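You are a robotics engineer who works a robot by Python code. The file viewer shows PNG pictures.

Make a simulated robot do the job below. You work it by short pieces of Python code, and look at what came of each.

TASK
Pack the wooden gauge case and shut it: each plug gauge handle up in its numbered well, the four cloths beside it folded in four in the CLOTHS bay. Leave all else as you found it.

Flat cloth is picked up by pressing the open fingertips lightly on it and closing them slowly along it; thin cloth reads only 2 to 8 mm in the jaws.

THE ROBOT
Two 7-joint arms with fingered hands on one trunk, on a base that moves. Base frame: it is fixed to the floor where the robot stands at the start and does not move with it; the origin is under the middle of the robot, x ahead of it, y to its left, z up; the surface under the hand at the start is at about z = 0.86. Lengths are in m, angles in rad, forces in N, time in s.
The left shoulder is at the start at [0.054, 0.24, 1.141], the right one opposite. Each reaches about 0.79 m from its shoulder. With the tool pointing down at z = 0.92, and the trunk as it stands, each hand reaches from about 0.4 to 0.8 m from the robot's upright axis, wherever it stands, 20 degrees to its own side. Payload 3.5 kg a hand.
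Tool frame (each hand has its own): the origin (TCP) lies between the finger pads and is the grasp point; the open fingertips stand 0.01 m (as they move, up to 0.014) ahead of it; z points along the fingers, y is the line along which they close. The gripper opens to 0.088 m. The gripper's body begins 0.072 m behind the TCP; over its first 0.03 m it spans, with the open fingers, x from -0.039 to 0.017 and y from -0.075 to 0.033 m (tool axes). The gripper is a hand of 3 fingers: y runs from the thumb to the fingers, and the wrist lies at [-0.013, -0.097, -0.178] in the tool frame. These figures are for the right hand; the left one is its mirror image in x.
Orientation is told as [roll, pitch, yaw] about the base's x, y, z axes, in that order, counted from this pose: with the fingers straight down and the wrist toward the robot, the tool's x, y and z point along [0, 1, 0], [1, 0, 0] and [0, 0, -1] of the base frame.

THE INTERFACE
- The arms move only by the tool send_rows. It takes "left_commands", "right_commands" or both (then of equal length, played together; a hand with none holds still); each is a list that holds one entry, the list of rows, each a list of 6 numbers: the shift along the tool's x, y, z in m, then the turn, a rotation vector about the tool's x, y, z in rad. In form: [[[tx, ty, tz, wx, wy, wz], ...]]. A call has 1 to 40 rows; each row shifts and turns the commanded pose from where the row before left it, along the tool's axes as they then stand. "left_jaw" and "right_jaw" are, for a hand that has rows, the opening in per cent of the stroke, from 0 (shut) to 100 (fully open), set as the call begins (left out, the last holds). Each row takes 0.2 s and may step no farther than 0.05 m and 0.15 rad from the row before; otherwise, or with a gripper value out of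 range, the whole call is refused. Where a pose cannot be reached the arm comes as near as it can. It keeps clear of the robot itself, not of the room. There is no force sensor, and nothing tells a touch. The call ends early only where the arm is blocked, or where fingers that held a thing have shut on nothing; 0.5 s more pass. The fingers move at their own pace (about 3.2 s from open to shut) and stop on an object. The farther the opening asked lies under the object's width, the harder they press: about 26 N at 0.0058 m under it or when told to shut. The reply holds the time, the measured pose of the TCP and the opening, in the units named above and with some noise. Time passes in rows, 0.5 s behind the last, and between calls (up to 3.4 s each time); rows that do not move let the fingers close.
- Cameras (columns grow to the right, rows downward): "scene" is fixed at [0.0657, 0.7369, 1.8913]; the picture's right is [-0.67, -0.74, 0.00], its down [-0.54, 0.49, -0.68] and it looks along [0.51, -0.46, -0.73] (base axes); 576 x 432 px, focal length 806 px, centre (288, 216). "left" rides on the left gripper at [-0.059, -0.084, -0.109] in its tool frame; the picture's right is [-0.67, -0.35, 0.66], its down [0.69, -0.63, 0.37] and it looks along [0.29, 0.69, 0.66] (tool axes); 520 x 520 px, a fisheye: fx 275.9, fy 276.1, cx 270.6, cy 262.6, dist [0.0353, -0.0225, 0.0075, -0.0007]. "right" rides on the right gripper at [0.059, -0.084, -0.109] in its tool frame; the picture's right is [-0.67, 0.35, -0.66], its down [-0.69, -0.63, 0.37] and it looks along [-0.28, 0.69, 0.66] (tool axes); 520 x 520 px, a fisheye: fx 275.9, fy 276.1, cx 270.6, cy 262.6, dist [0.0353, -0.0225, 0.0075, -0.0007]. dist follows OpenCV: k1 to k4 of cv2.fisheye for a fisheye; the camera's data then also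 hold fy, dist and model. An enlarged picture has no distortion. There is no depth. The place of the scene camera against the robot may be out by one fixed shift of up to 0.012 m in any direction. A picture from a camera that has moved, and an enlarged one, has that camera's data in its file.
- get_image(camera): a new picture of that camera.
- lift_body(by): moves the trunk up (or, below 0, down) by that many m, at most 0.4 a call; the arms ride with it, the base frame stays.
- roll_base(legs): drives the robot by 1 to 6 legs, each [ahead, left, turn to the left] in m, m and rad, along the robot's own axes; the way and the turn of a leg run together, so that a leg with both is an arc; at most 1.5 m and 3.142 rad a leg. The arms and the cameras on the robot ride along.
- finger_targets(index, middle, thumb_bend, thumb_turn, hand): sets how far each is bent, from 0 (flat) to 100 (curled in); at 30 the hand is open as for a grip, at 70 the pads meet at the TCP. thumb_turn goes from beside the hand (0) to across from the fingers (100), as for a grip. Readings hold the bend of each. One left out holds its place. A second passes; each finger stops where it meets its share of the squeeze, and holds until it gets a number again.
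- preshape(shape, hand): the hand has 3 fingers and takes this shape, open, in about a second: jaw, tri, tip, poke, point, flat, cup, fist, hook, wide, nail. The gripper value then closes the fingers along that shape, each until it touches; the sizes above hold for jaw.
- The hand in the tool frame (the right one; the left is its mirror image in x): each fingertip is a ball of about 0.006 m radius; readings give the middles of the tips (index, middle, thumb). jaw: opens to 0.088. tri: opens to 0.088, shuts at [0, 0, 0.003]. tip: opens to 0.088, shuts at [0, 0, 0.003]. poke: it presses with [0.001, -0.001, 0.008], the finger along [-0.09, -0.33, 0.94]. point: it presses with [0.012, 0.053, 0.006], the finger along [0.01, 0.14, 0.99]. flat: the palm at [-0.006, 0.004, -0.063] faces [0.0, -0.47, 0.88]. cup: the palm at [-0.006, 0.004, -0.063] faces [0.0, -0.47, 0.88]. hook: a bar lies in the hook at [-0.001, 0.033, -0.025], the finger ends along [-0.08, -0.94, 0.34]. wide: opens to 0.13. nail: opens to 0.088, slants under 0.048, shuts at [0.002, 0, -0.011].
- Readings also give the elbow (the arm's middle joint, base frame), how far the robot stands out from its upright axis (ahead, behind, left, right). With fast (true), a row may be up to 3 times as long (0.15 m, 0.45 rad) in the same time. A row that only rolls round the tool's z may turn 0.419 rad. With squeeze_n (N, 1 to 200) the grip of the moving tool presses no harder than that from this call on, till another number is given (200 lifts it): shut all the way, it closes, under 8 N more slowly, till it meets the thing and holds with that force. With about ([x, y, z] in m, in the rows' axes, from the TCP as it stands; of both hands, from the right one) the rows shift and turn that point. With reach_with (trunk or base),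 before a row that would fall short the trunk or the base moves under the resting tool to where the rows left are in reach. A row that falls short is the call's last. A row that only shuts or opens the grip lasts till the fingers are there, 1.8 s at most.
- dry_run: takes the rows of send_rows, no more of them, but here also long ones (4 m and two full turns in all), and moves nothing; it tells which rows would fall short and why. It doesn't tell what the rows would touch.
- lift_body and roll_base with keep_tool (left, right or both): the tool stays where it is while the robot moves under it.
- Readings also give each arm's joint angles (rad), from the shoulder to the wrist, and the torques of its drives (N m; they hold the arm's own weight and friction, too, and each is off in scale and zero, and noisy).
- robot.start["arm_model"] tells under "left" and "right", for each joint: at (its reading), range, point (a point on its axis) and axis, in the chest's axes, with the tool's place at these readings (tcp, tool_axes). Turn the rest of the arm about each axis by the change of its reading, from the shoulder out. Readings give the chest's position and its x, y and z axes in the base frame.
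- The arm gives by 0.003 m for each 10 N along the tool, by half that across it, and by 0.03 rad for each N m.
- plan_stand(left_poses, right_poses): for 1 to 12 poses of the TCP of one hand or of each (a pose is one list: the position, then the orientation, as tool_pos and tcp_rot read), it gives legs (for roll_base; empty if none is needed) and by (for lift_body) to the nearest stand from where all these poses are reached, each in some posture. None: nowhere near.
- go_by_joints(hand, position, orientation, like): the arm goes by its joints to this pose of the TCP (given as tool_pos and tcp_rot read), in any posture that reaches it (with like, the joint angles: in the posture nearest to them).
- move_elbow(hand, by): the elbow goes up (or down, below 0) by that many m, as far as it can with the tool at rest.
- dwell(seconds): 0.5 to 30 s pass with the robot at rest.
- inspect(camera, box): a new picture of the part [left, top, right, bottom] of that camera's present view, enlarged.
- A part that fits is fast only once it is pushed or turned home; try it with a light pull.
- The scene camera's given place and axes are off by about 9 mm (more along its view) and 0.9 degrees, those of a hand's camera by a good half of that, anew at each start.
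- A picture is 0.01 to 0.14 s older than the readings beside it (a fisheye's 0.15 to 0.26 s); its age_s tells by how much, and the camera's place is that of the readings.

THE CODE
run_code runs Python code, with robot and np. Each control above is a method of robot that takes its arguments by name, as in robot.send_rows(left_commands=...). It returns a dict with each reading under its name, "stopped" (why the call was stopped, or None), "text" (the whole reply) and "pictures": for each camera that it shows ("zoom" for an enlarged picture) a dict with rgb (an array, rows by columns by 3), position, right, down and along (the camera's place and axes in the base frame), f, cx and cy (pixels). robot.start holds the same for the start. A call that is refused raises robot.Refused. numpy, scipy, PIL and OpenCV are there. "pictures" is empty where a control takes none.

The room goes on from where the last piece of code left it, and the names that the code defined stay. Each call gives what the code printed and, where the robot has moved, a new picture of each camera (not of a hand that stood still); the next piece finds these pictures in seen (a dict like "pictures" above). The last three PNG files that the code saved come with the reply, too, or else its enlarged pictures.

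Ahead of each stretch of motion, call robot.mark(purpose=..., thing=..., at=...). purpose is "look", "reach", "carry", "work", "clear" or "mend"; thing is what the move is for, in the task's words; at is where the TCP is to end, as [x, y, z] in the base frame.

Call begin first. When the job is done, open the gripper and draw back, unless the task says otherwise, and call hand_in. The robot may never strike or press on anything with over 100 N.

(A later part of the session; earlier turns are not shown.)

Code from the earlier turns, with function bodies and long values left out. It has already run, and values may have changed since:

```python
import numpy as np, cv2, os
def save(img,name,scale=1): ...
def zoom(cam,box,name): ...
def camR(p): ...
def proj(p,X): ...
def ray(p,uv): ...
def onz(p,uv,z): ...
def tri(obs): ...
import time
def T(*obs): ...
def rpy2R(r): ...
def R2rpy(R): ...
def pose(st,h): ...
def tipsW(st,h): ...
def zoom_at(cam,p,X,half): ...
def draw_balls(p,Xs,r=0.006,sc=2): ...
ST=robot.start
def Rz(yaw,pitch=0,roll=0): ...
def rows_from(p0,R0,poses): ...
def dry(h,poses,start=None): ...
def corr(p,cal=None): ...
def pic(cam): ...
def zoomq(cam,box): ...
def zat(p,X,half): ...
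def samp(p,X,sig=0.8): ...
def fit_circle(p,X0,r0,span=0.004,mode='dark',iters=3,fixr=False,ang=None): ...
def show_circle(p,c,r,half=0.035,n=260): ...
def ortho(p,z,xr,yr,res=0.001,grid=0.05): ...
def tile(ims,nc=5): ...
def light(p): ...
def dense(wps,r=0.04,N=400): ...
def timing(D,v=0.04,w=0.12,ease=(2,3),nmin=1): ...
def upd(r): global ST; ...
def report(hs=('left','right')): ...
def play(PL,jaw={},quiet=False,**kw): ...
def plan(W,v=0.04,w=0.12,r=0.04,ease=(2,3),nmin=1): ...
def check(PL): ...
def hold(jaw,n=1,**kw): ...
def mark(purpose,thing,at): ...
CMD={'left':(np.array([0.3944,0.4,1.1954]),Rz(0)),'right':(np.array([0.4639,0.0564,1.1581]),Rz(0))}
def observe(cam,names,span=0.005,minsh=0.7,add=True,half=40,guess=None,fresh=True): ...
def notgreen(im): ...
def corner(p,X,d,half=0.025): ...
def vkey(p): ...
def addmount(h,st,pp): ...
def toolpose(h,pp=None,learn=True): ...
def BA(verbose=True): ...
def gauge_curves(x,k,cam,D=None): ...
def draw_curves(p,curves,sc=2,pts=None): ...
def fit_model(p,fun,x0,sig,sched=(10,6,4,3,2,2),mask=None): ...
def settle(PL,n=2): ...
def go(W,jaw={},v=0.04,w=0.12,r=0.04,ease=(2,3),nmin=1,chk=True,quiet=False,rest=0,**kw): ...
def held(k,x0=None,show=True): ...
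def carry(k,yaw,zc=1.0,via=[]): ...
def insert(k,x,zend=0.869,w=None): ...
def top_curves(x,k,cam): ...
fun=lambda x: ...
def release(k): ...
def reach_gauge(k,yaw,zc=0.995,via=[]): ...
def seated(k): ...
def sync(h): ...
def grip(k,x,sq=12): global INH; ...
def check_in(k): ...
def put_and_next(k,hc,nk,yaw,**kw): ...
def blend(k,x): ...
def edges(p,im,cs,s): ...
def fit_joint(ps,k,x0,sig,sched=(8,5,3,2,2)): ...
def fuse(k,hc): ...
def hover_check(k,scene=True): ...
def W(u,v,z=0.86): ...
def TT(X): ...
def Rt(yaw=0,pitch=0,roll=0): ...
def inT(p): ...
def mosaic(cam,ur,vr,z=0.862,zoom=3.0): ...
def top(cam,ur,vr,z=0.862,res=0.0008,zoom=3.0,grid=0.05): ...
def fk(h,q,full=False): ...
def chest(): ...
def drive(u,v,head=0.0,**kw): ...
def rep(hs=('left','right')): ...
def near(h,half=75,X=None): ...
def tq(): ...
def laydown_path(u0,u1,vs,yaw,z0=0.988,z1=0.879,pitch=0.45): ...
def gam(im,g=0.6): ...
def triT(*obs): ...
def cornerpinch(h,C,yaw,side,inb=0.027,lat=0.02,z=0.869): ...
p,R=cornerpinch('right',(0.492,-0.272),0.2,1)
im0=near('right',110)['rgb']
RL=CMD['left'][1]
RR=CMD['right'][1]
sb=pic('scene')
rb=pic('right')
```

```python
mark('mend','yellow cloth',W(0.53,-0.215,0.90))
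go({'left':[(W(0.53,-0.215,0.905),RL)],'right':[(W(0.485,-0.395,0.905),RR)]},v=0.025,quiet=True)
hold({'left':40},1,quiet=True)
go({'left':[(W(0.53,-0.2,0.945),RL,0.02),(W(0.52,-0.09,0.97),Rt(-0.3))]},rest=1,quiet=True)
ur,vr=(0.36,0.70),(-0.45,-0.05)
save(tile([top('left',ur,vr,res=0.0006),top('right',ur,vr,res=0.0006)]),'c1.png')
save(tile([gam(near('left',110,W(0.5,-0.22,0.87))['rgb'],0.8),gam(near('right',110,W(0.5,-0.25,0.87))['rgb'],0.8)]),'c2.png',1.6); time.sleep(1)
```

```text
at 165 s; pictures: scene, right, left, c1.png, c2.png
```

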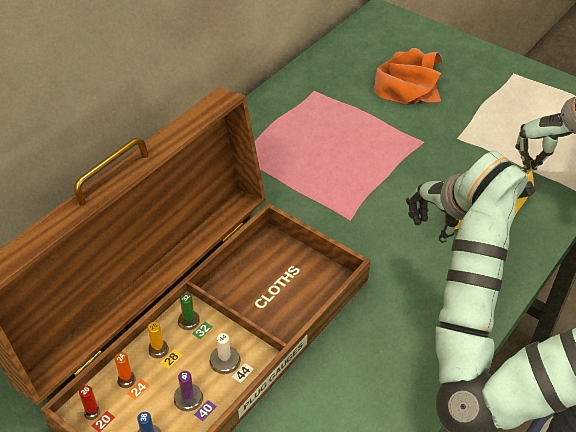

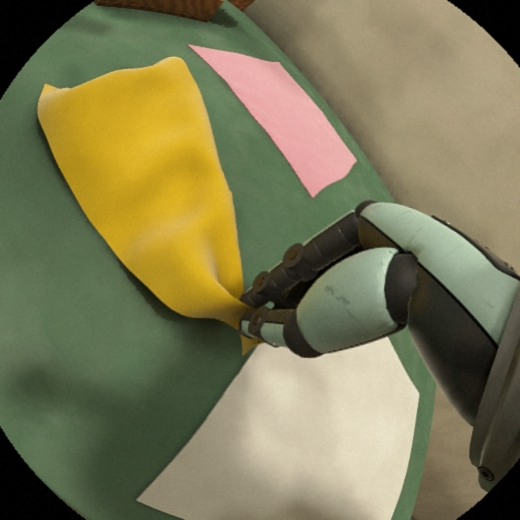

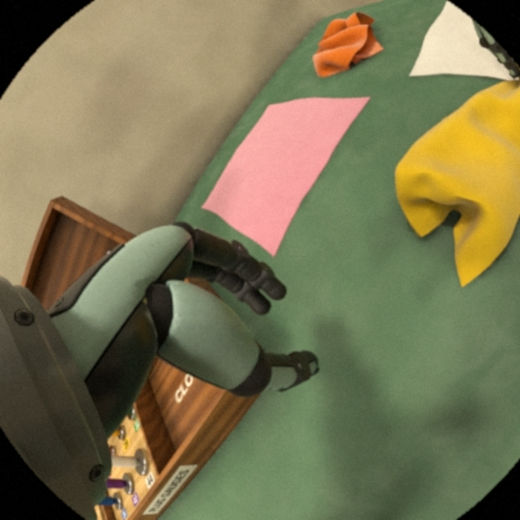

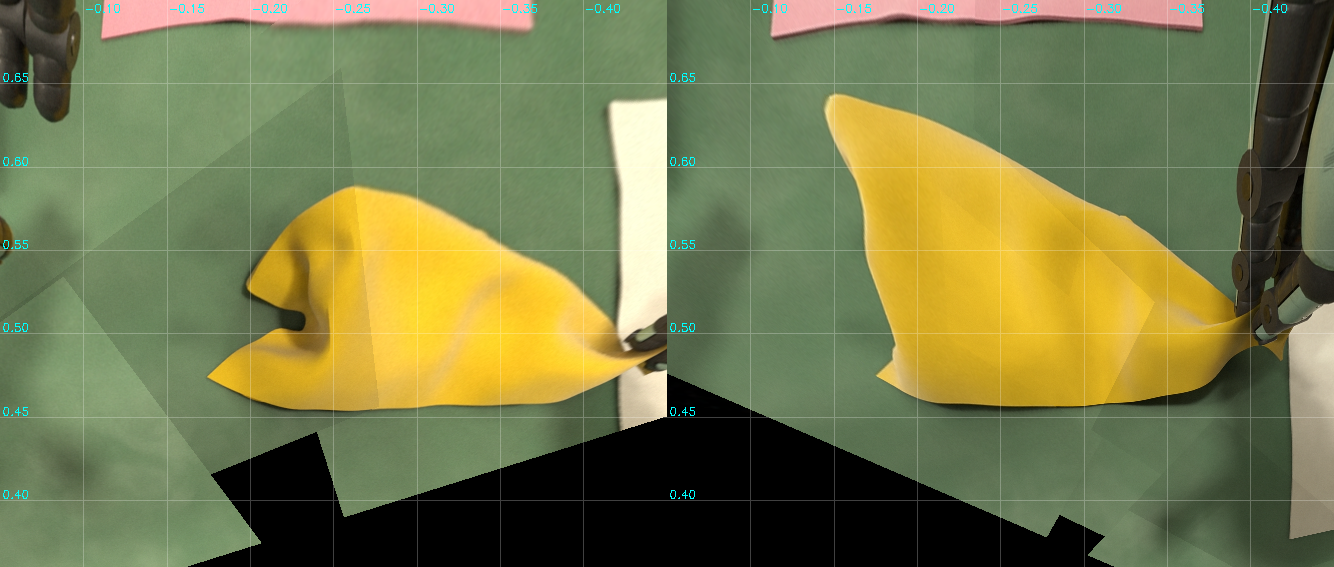

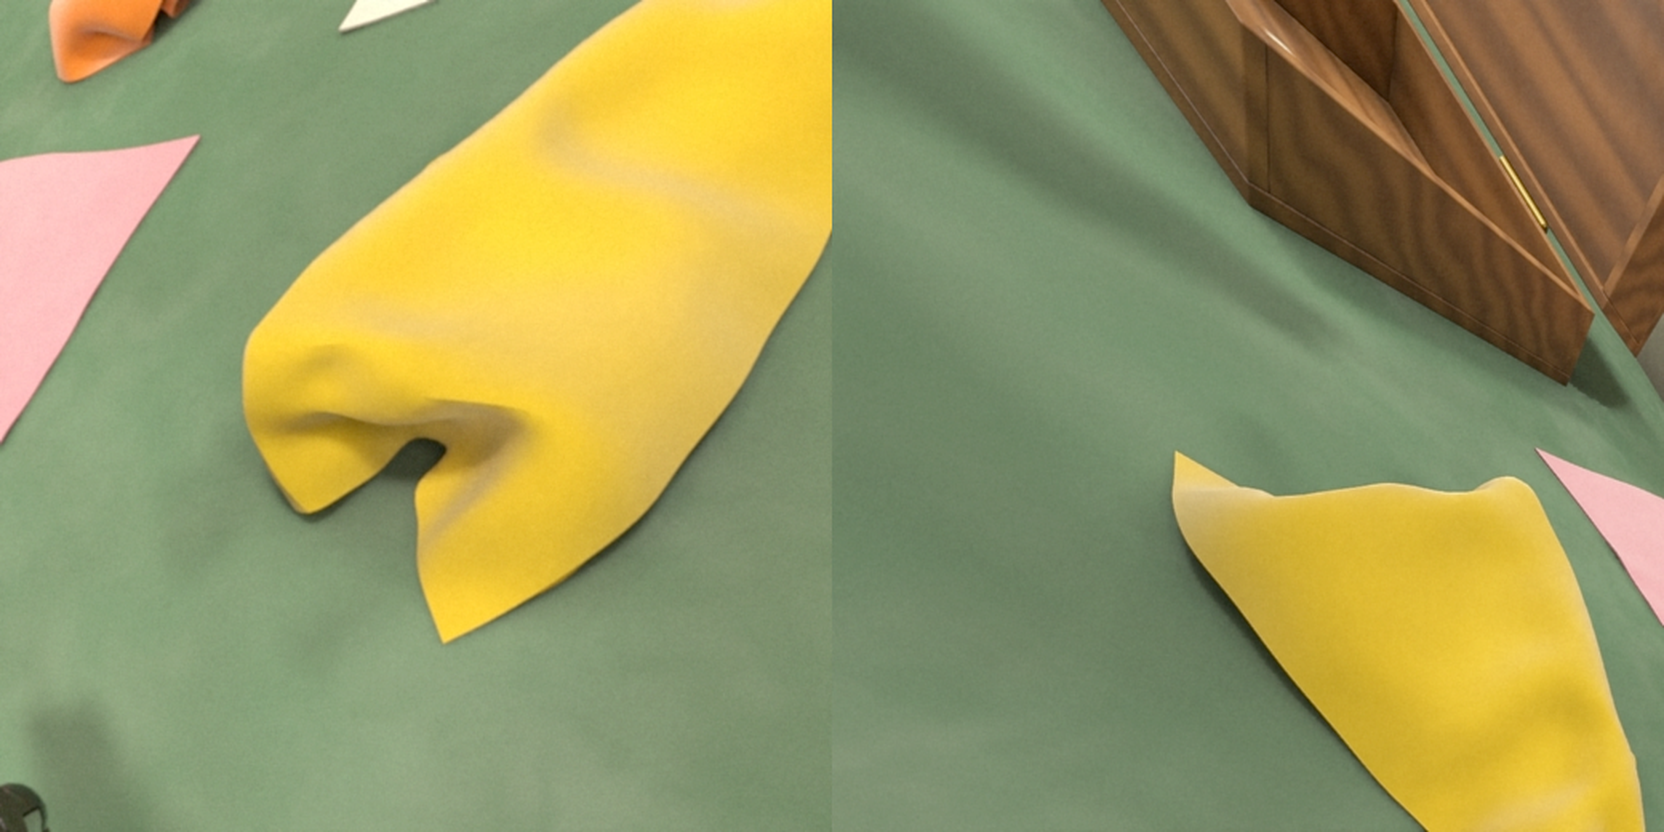

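```python
sync('left'); p=W(0.481,-0.205,0.869); R=Rt(-0.15)
mark('mend','yellow cloth',p)
go({'left':[(p+[0,0,0.045],R,0.03),(p,R)]},jaw={'left':34},v=0.03,ease=(2,4),rest=1,quiet=True)
print(TT(toolpose('left')[0]).round(4),ST['left_opening']); im0=near('left',110)['rgb']
hold({'left':0},7,squeeze_n=7,quiet=True); print(ST['left_fingertips'],ST['right_fingertips'])
save(tile([im0,near('left',110)['rgb'],gam(near('right',60,p)['rgb'],0.8)]),'c2.png',1.2); time.sleep(1); rep()
```

```text
[ 0.481  -0.2058  0.8701] 0.0314
[[-0.0059, 0.0036, 0.003], [0.01, 0.0021, 0.004], [0.0, -0.0093, 0.0038]] [[0.0086, 0.0032, 0.0042], [-0.0091, 0.0012, 0.0031], [0.0021, -0.007, 0.0031]]
left T [ 0.4809 -0.2058  0.8709] cmd [ 0.481 -0.205  0.869] rpy [ 0.    -0.002 -0.147] open 0.0 elbowT [0.32 0.08 0.93] q [0.744, 0.508, -0.824, 2.248, 1.093, -2.26, 1.864]
right T [ 0.4847 -0.3959  0.9019] cmd [ 0.485 -0.395  0.905] rpy [-0.002 -0.002  0.201] open 0.0 elbowT [ 0.38 -0.68  1.21] q [1.7, 1.126, -1.787, 2.403, -2.861, 1.353, -1.777]
at 171 s; pictures: scene, left, c2.png
```

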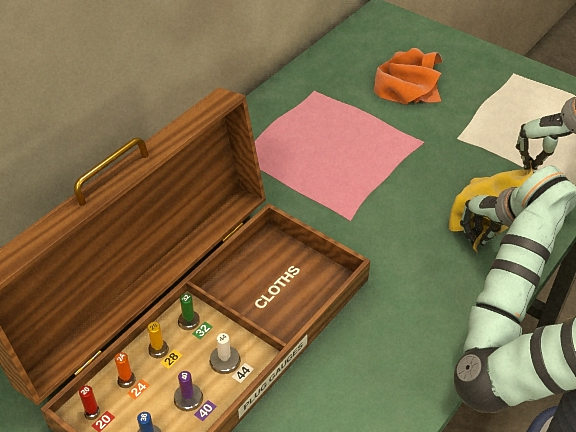

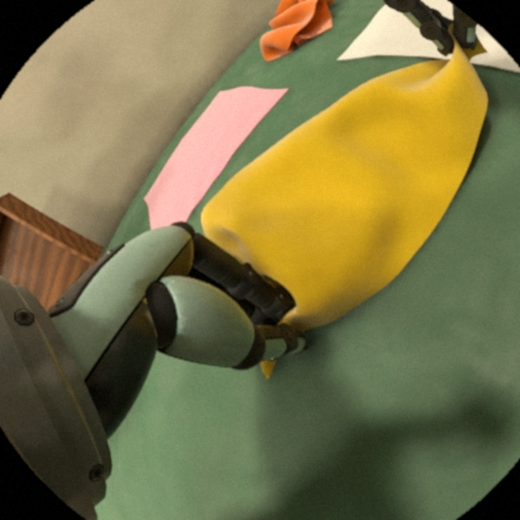

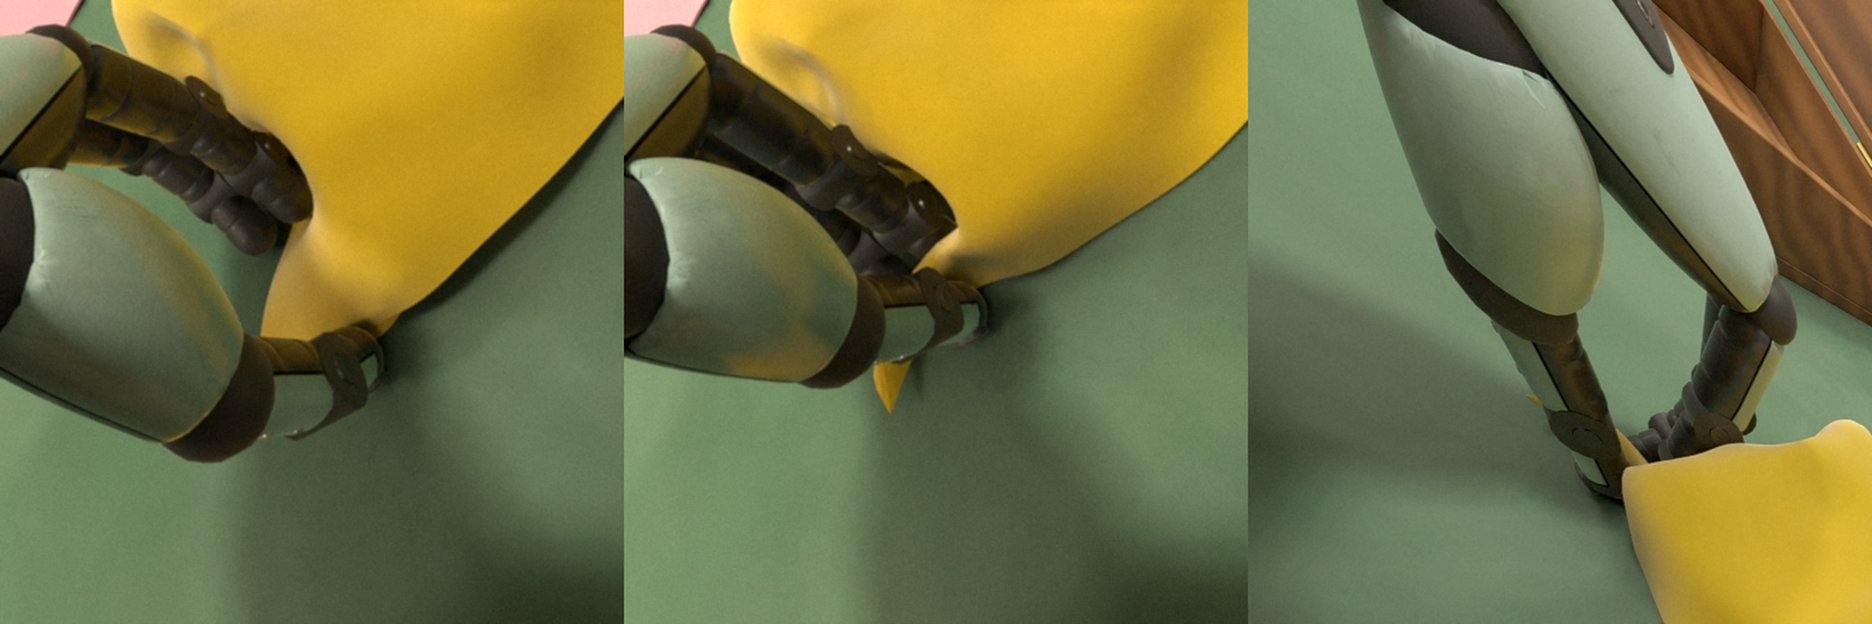

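```python
sync('left'); sync('right')
mark('mend','yellow cloth',W(0.49,-0.14,1.16))
go({'left':[(W(0.485,-0.185,0.95),Rt(-0.1)),(W(0.49,-0.14,1.16),Rt(0))],'right':[(W(0.487,-0.385,0.96),Rt(0.15)),(W(0.49,-0.345,1.16),Rt(0))]},v=0.035,rest=3,squeeze_n=12,jaw={'left':0,'right':0},quiet=True); rep()
save(tile([pic('left')['rgb'],pic('right')['rgb']]),'c2.png',1.6); time.sleep(1)
```

```text
left T [ 0.491  -0.1398  1.1585] cmd [ 0.49 -0.14  1.16] rpy [-0.002  0.005 -0.007] open 0.0 elbowT [0.39 0.14 1.23] q [1.695, 1.059, -0.749, 2.196, 2.321, -2.403, 2.327]
right T [ 0.4905 -0.3456  1.1598] cmd [ 0.49  -0.345  1.16 ] rpy [0.    0.002 0.003] open 0.0 elbowT [ 0.34 -0.64  1.35] q [2.293, 1.119, -1.466, 2.152, -2.077, 1.717, -2.128]
at 174 s; pictures: scene, right, left, c2.png
```

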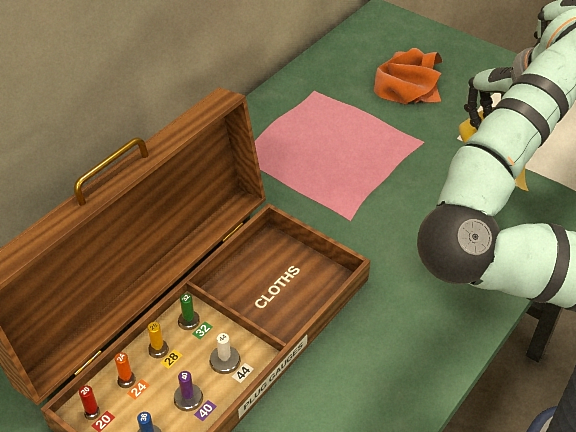

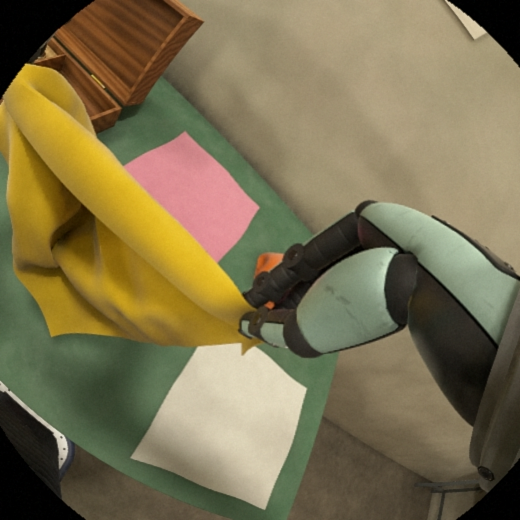

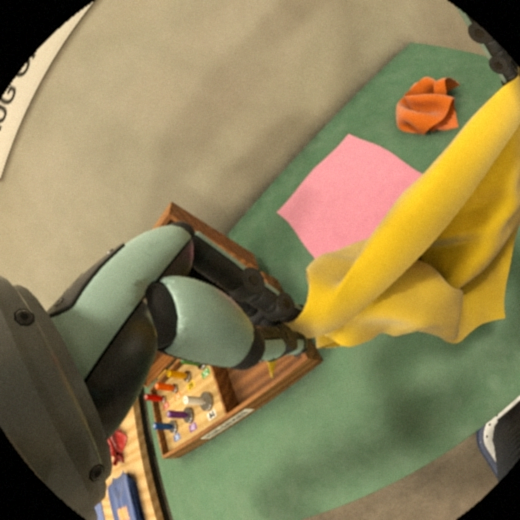

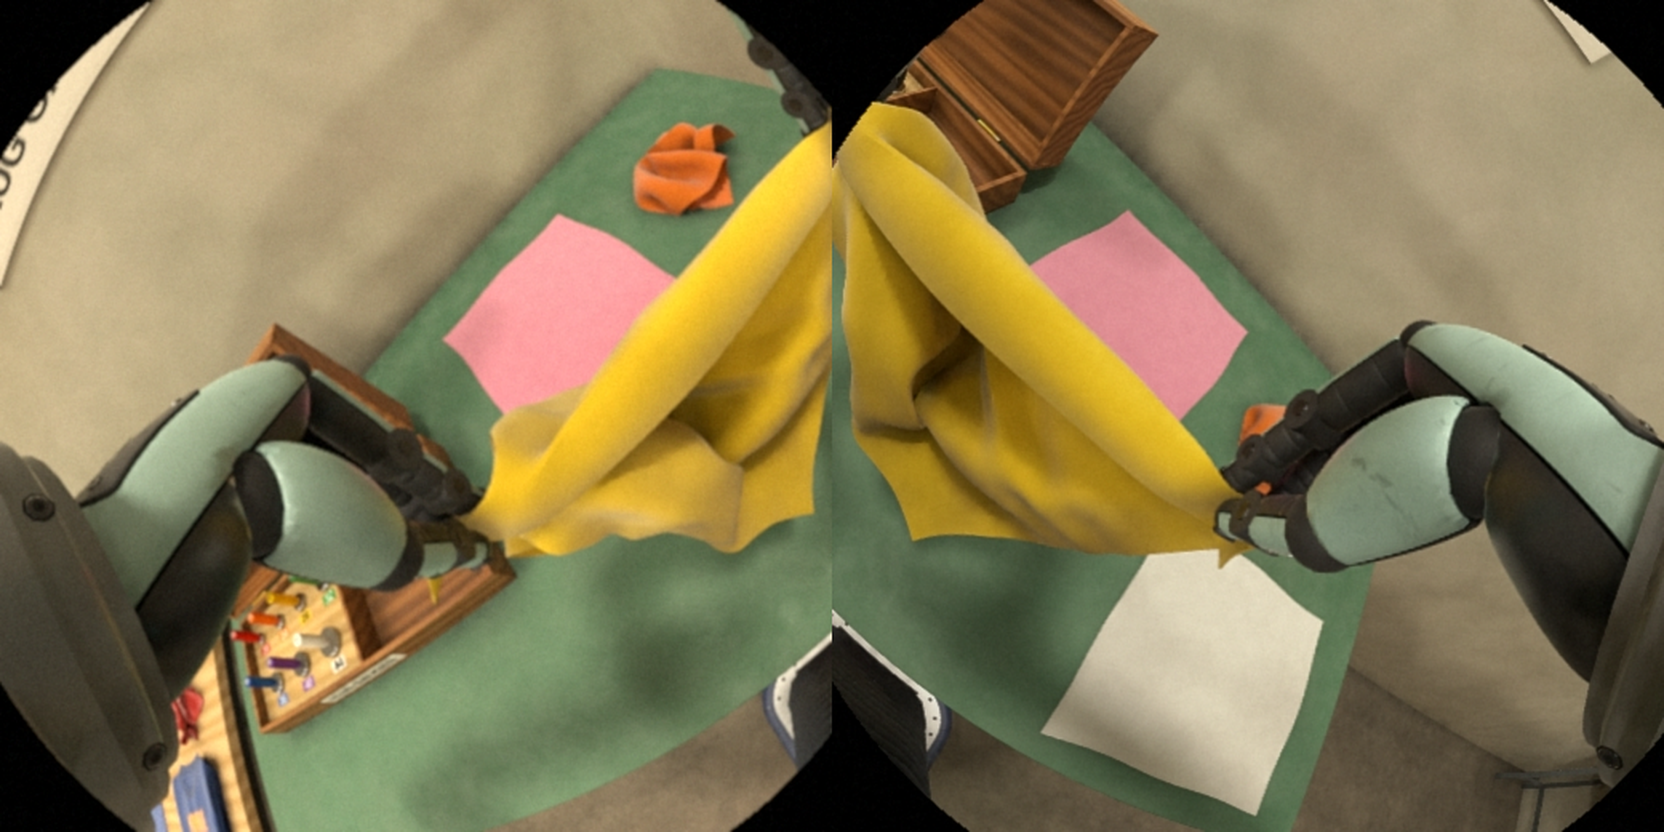

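```python
lb=pic('left'); rb=pic('right'); sb=pic('scene')
save(gam(zoomq('left',[250,120,520,390])['rgb'],0.8),'c1.png',2); save(gam(zoomq('right',[0,60,300,360])['rgb'],0.8),'c2.png',2)
save(zoomq('scene',[430,80,576,200])['rgb'],'c3.png',1.5); time.sleep(1)
```

```text
at 176 s; pictures: c1.png, c2.png, c3.png
```

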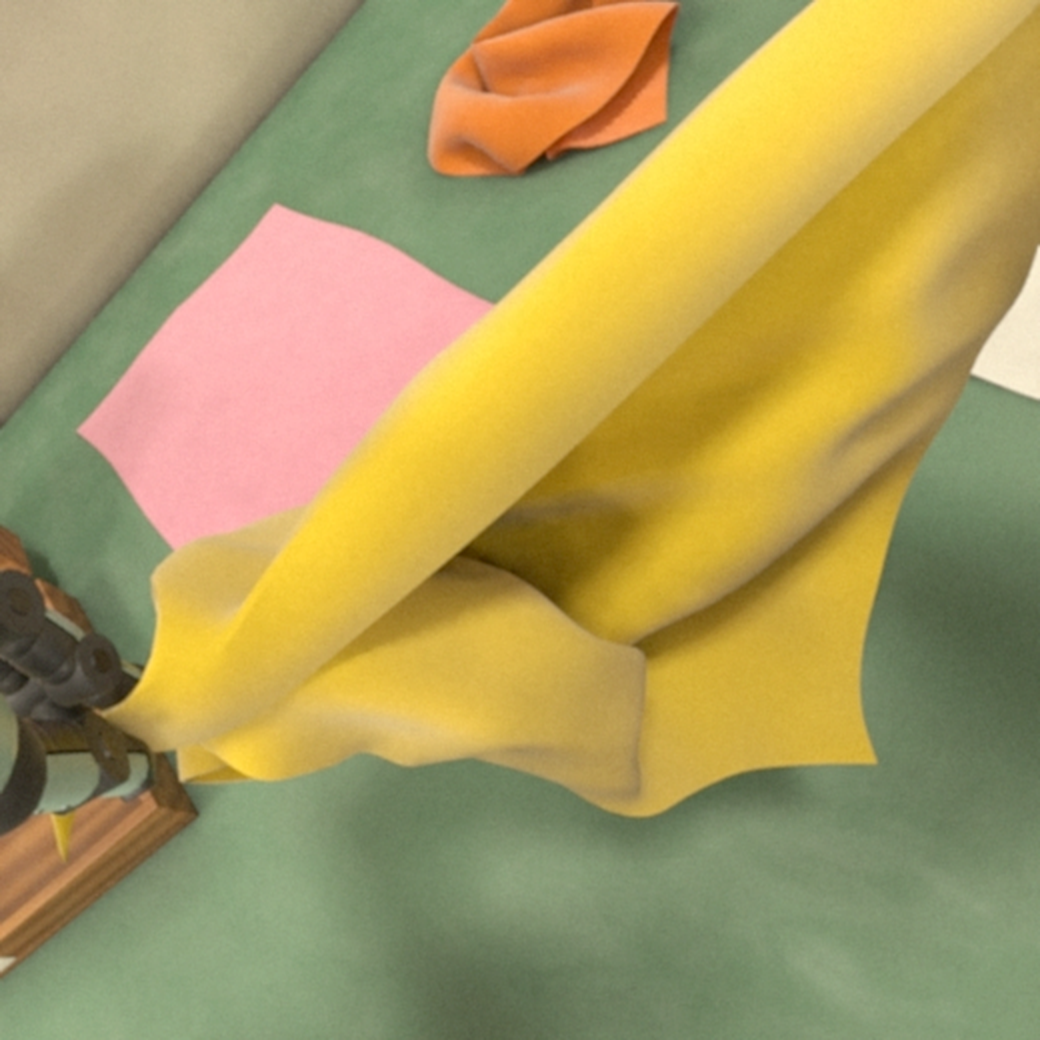

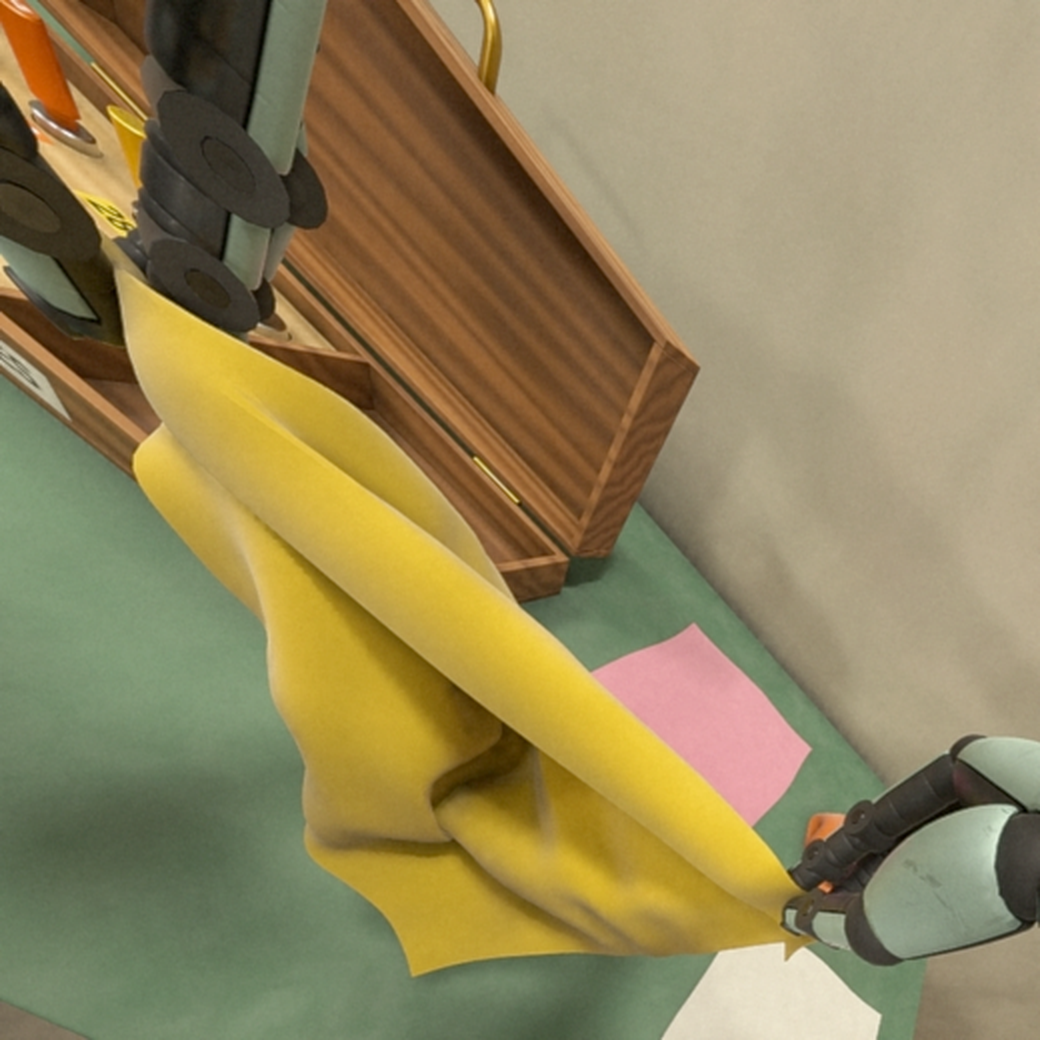

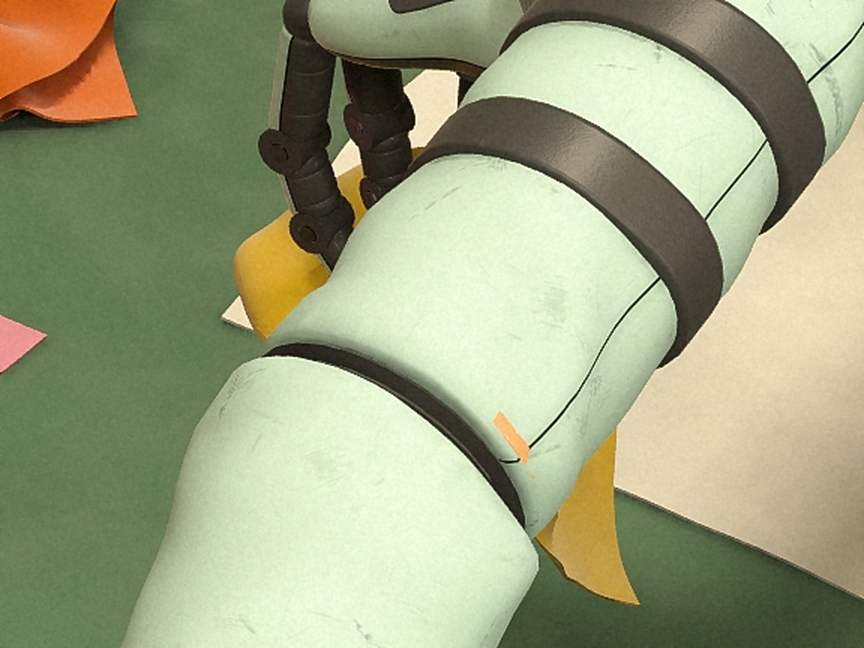

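```python
pL=toolpose('left')[0]
save(tile([gam(zat(lb,pL-[0,0,0.02],50)['rgb'],0.7),gam(zat(rb,pL-[0,0,0.04],50)['rgb'],0.7)]),'c1.png',1.8)
zl=zoomq('left',[250,120,520,390]); zr=zoomq('right',[0,60,300,360])
print('BR',triT((zl,(875,763),2),(zr,(413,975),2)))
print('bulge',triT((zl,(640,815),2),(zr,(310,850),2)))
for z in (0.9,0.95,1.0,1.05,1.1): print(z,onz(inT(zl),np.array([185,782])/2,z).round(3),onz(inT(zl),np.array([65,860])/2,z).round(3))
time.sleep(1)
```

```text
BR (array([ 0.427, -0.258,  0.971]), array([0.2, 0.2]))
bulge (array([ 0.44 , -0.203,  1.025]), array([0.1, 0.1]))
0.9 [ 0.587 -0.04   0.9  ] [0.599 0.062 0.9  ]
0.95 [ 0.564 -0.062  0.95 ] [0.574 0.027 0.95 ]
1.0 [ 0.54  -0.083  1.   ] [ 0.549 -0.008  1.   ]
1.05 [ 0.517 -0.104  1.05 ] [ 0.524 -0.044  1.05 ]
1.1 [ 0.494 -0.126  1.1  ] [ 0.499 -0.079  1.1  ]
at 176 s; pictures: c1.png
```

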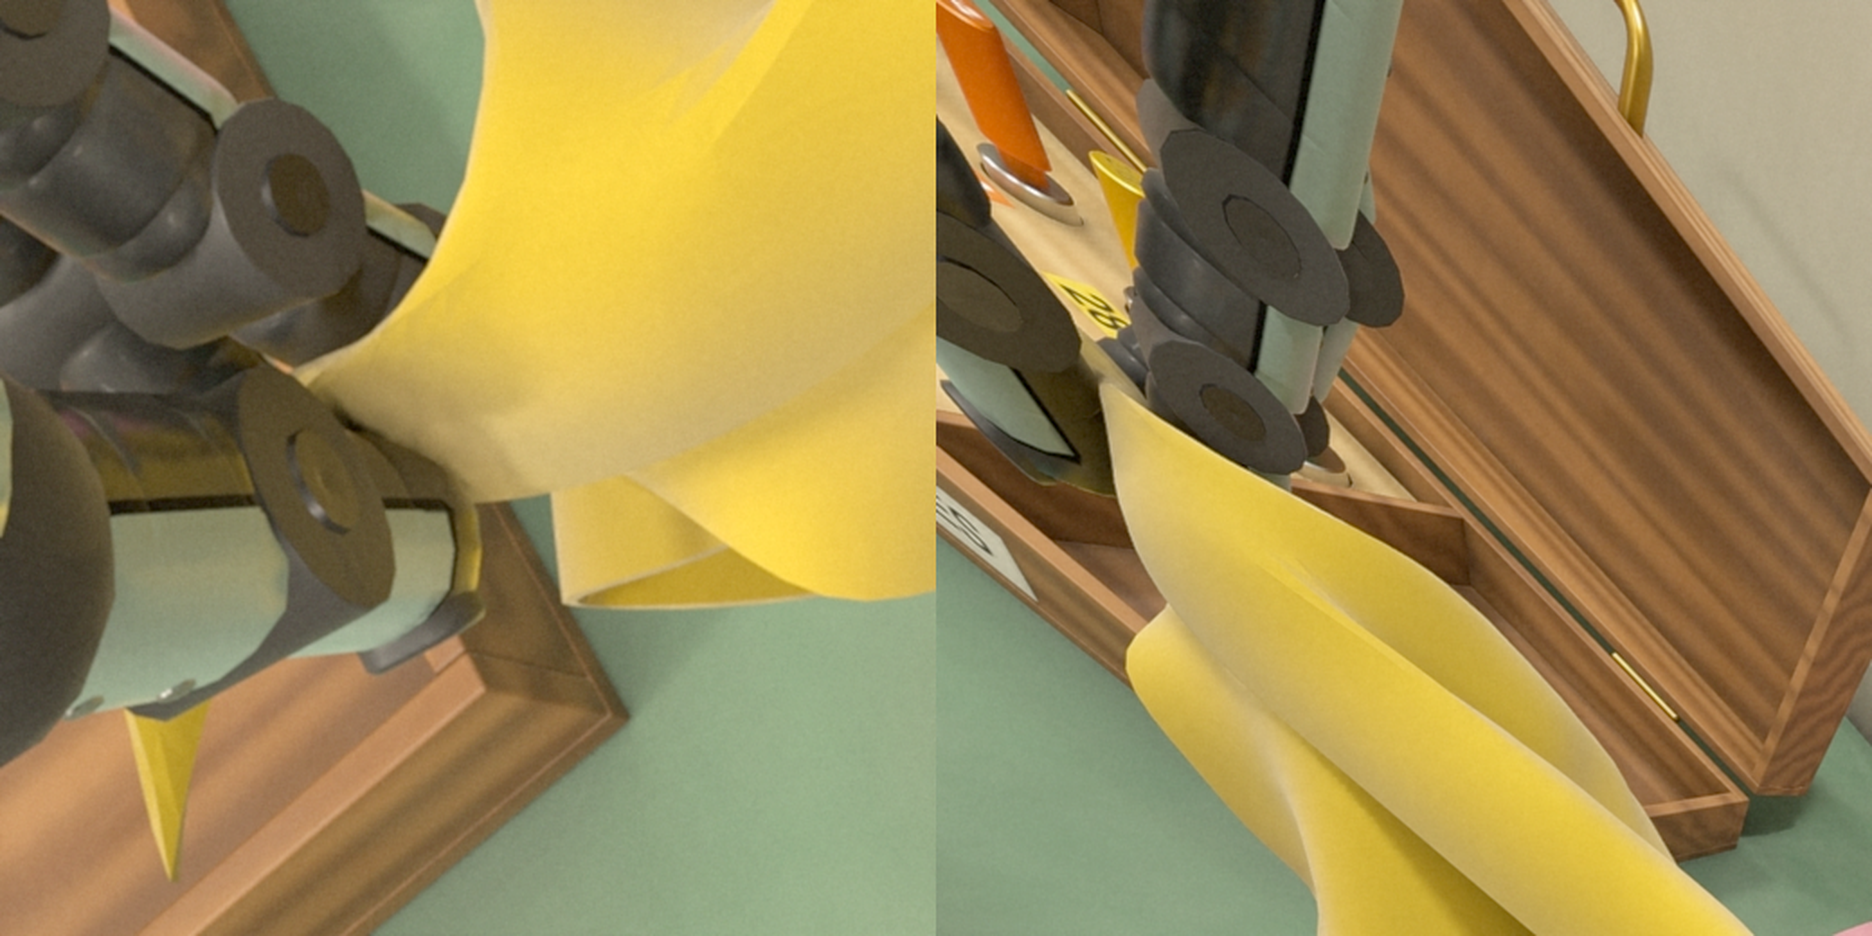

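```python
sync('left'); sync('right')
mark('mend','yellow cloth',W(0.49,-0.135,1.17))
zs=[1.19,1.23,1.13,1.23,1.13,1.17,1.17,1.17,1.17]
PL={'left':[(W(0.49,-0.135,z),Rt(0)) for z in zs],'right':[(W(0.49,-0.351,z),Rt(0)) for z in zs]}
assert check(PL)
play(PL,fast=True,quiet=True); rep()
save(tile([pic('left')['rgb'],pic('right')['rgb']]),'c2.png',1.6); time.sleep(1)
```

```text
left T [ 0.4907 -0.1352  1.1701] cmd [ 0.49  -0.135  1.17 ] rpy [0.003 0.    0.001] open 0.0 elbowT [0.37 0.15 1.25] q [1.78, 1.119, -0.826, 2.183, 2.307, -2.306, 2.258]
right T [ 0.4907 -0.3506  1.1705] cmd [ 0.49  -0.351  1.17 ] rpy [ 0.002  0.002 -0.007] open 0.0 elbowT [ 0.33 -0.64  1.35] q [2.313, 1.138, -1.464, 2.14, -2.058, 1.733, -2.155]
at 178 s; pictures: scene, right, left, c2.png
```

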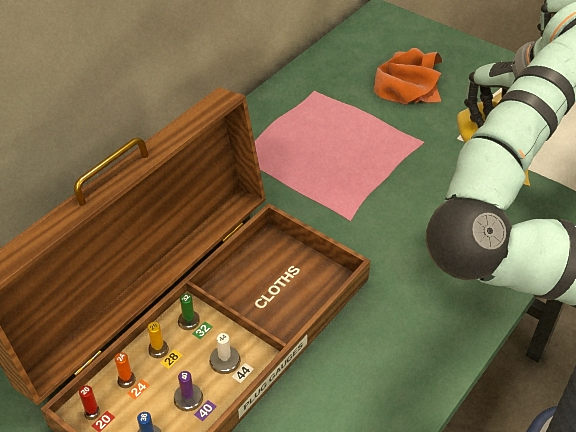

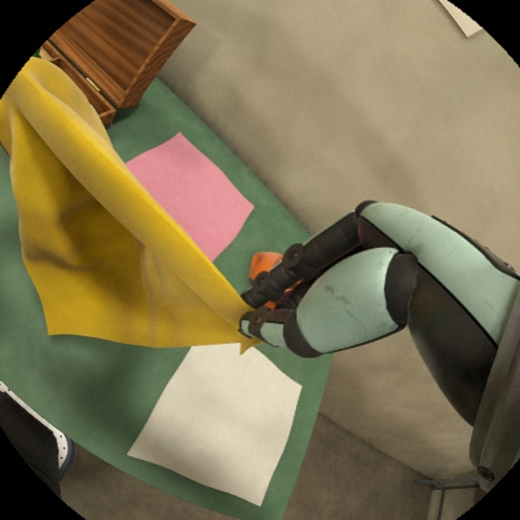

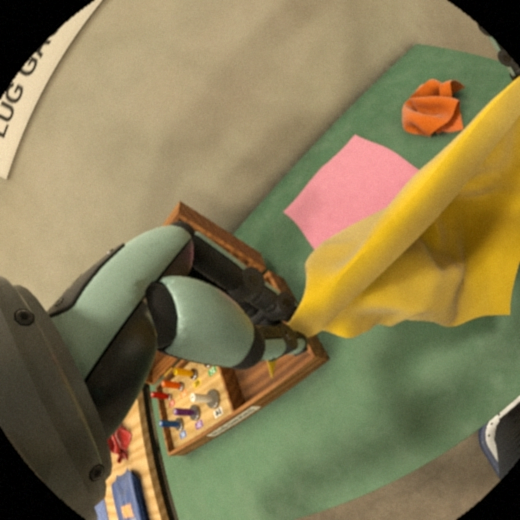

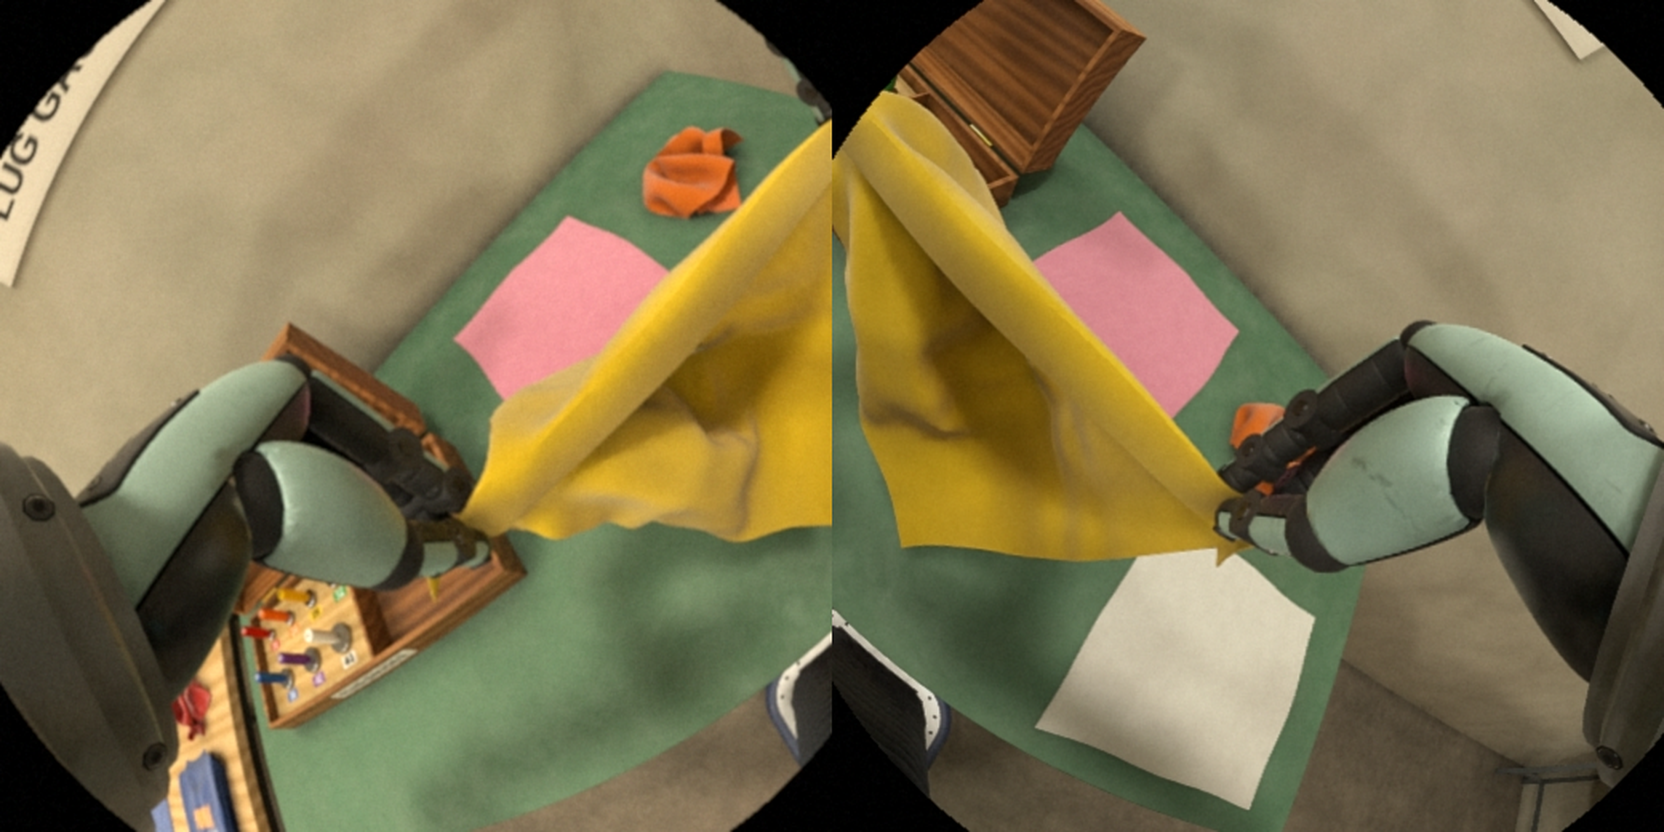

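```python
sync('left'); sync('right')
mark('mend','yellow cloth',W(0.46,-0.135,0.875))
Wp={h:[(W(0.62,v,1.10),Rt(0),0.03),(W(0.54,v,0.97),Rt(0),0.03),(W(0.46,v,0.874),Rt(0))] for h,v in [('left',-0.137),('right',-0.35)]}
go(Wp,v=0.03,rest=1,quiet=True); rep()
hold({'left':37},1,quiet=True)
ur,vr=(0.38,0.72),(-0.42,-0.06)
save(tile([top('left',ur,vr,res=0.0006),top('right',ur,vr,res=0.0006)]),'c1.png')
save(tile([gam(near('left',110)['rgb'],0.8),gam(near('right',60,CMD['left'][0])['rgb'],0.8)]),'c2.png',1.6); time.sleep(1)
```

```text
left T [ 0.4607 -0.1371  0.8731] cmd [ 0.46  -0.137  0.874] rpy [-0.004 -0.002  0.003] open 0.0 elbowT [0.33 0.16 1.  ] q [0.86, 0.864, -0.984, 2.431, 1.204, -2.176, 2.196]
right T [ 0.4614 -0.3503  0.874 ] cmd [ 0.46  -0.35   0.874] rpy [ 0.    -0.005  0.001] open 0.0 elbowT [ 0.43 -0.56  1.25] q [2.0, 0.714, -2.107, 2.365, -2.861, 1.445, -1.187]
at 184 s; pictures: scene, right, left, c1.png, c2.png
```

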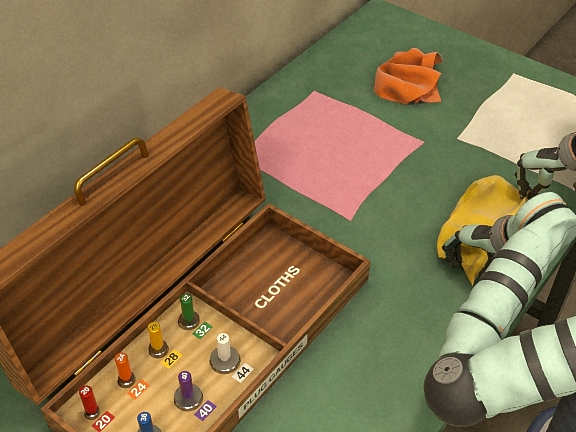

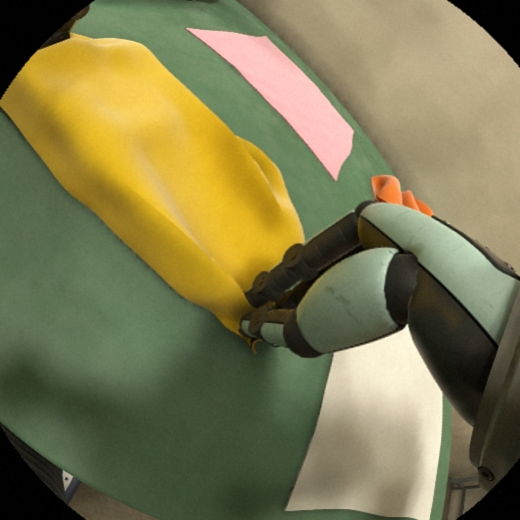

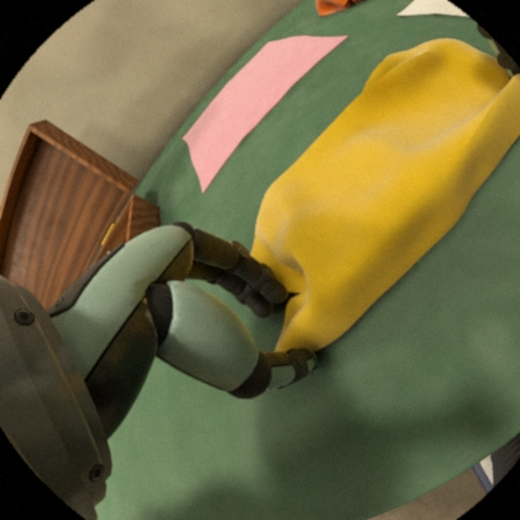

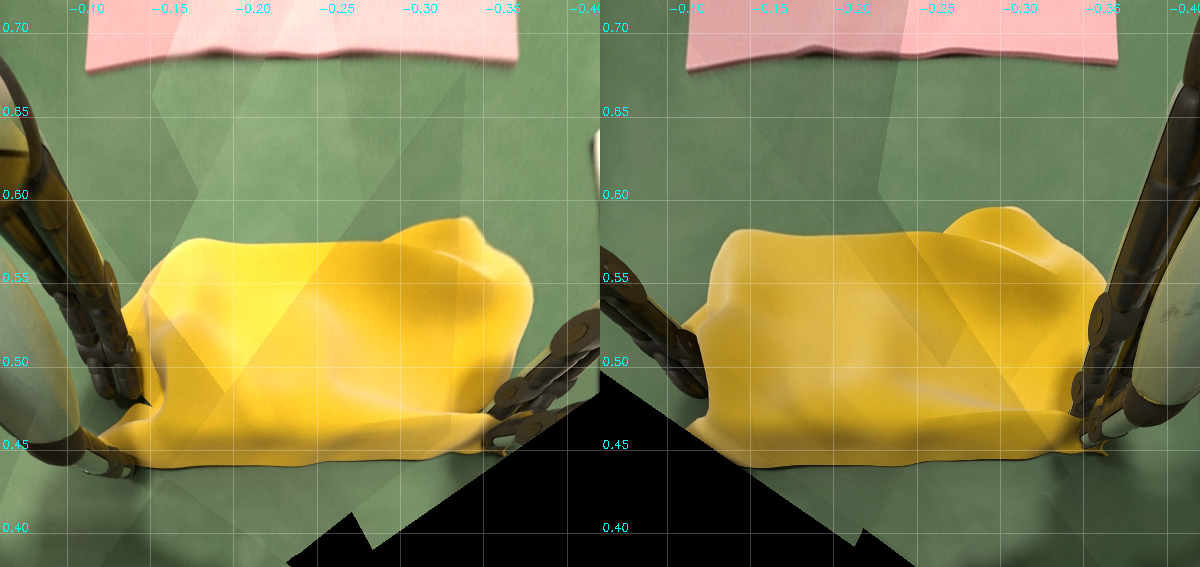

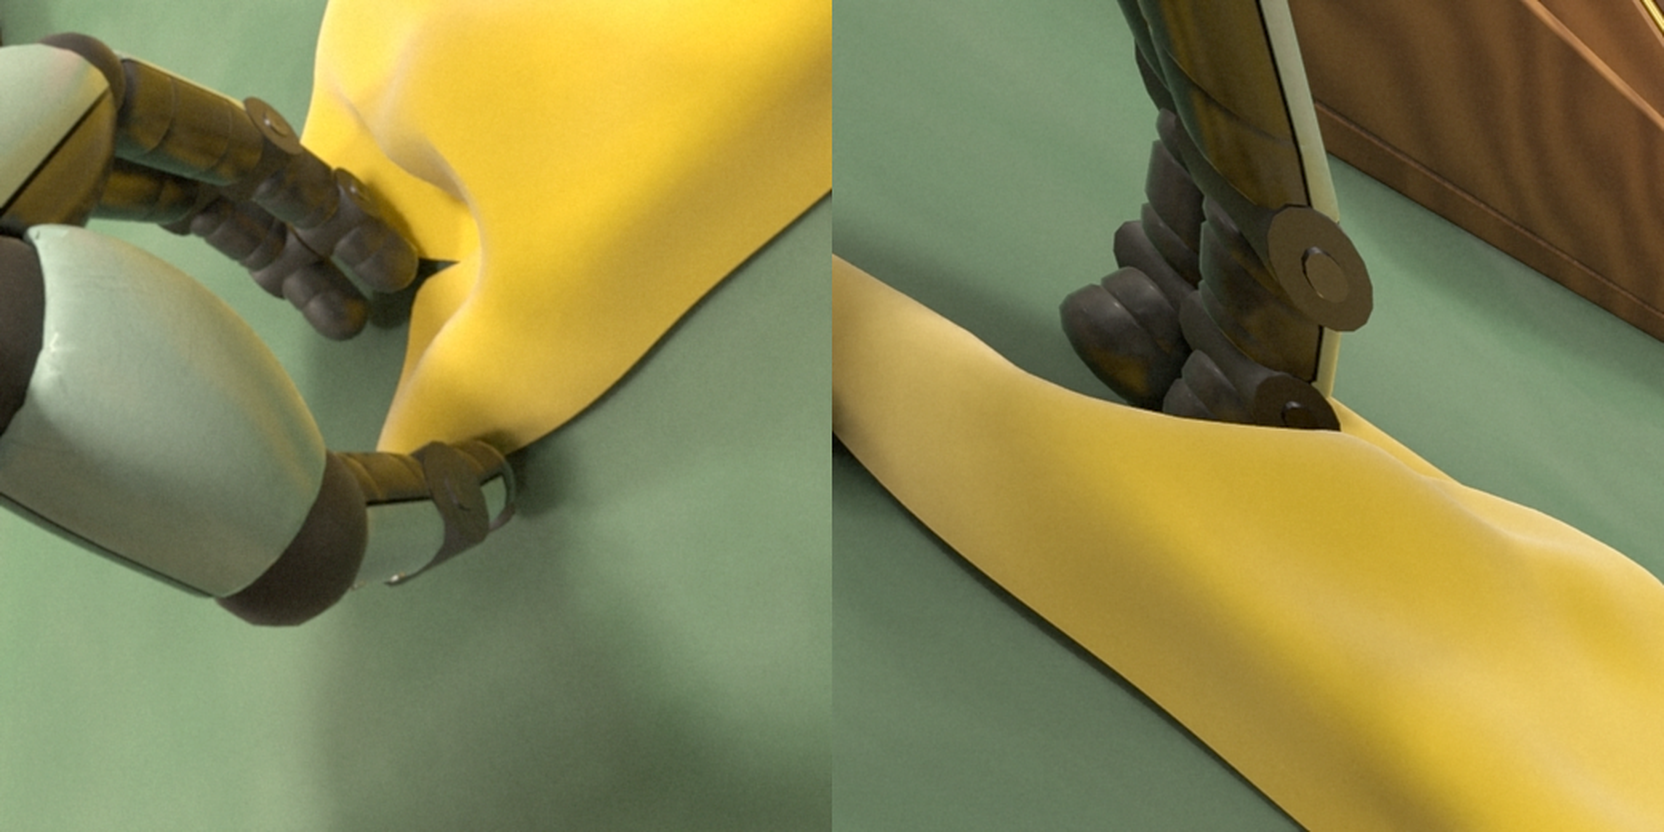

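```python
sb=pic('scene'); save(gam(zoomq('scene',[425,205,521,277])['rgb'],0.7),'c1.png',2.2)
save(gam(near('left',45,W(0.49,-0.145,0.87))['rgb'],0.8),'c2.png',2); time.sleep(1)
```

```text
at 184 s; pictures: c1.png, c2.png
```

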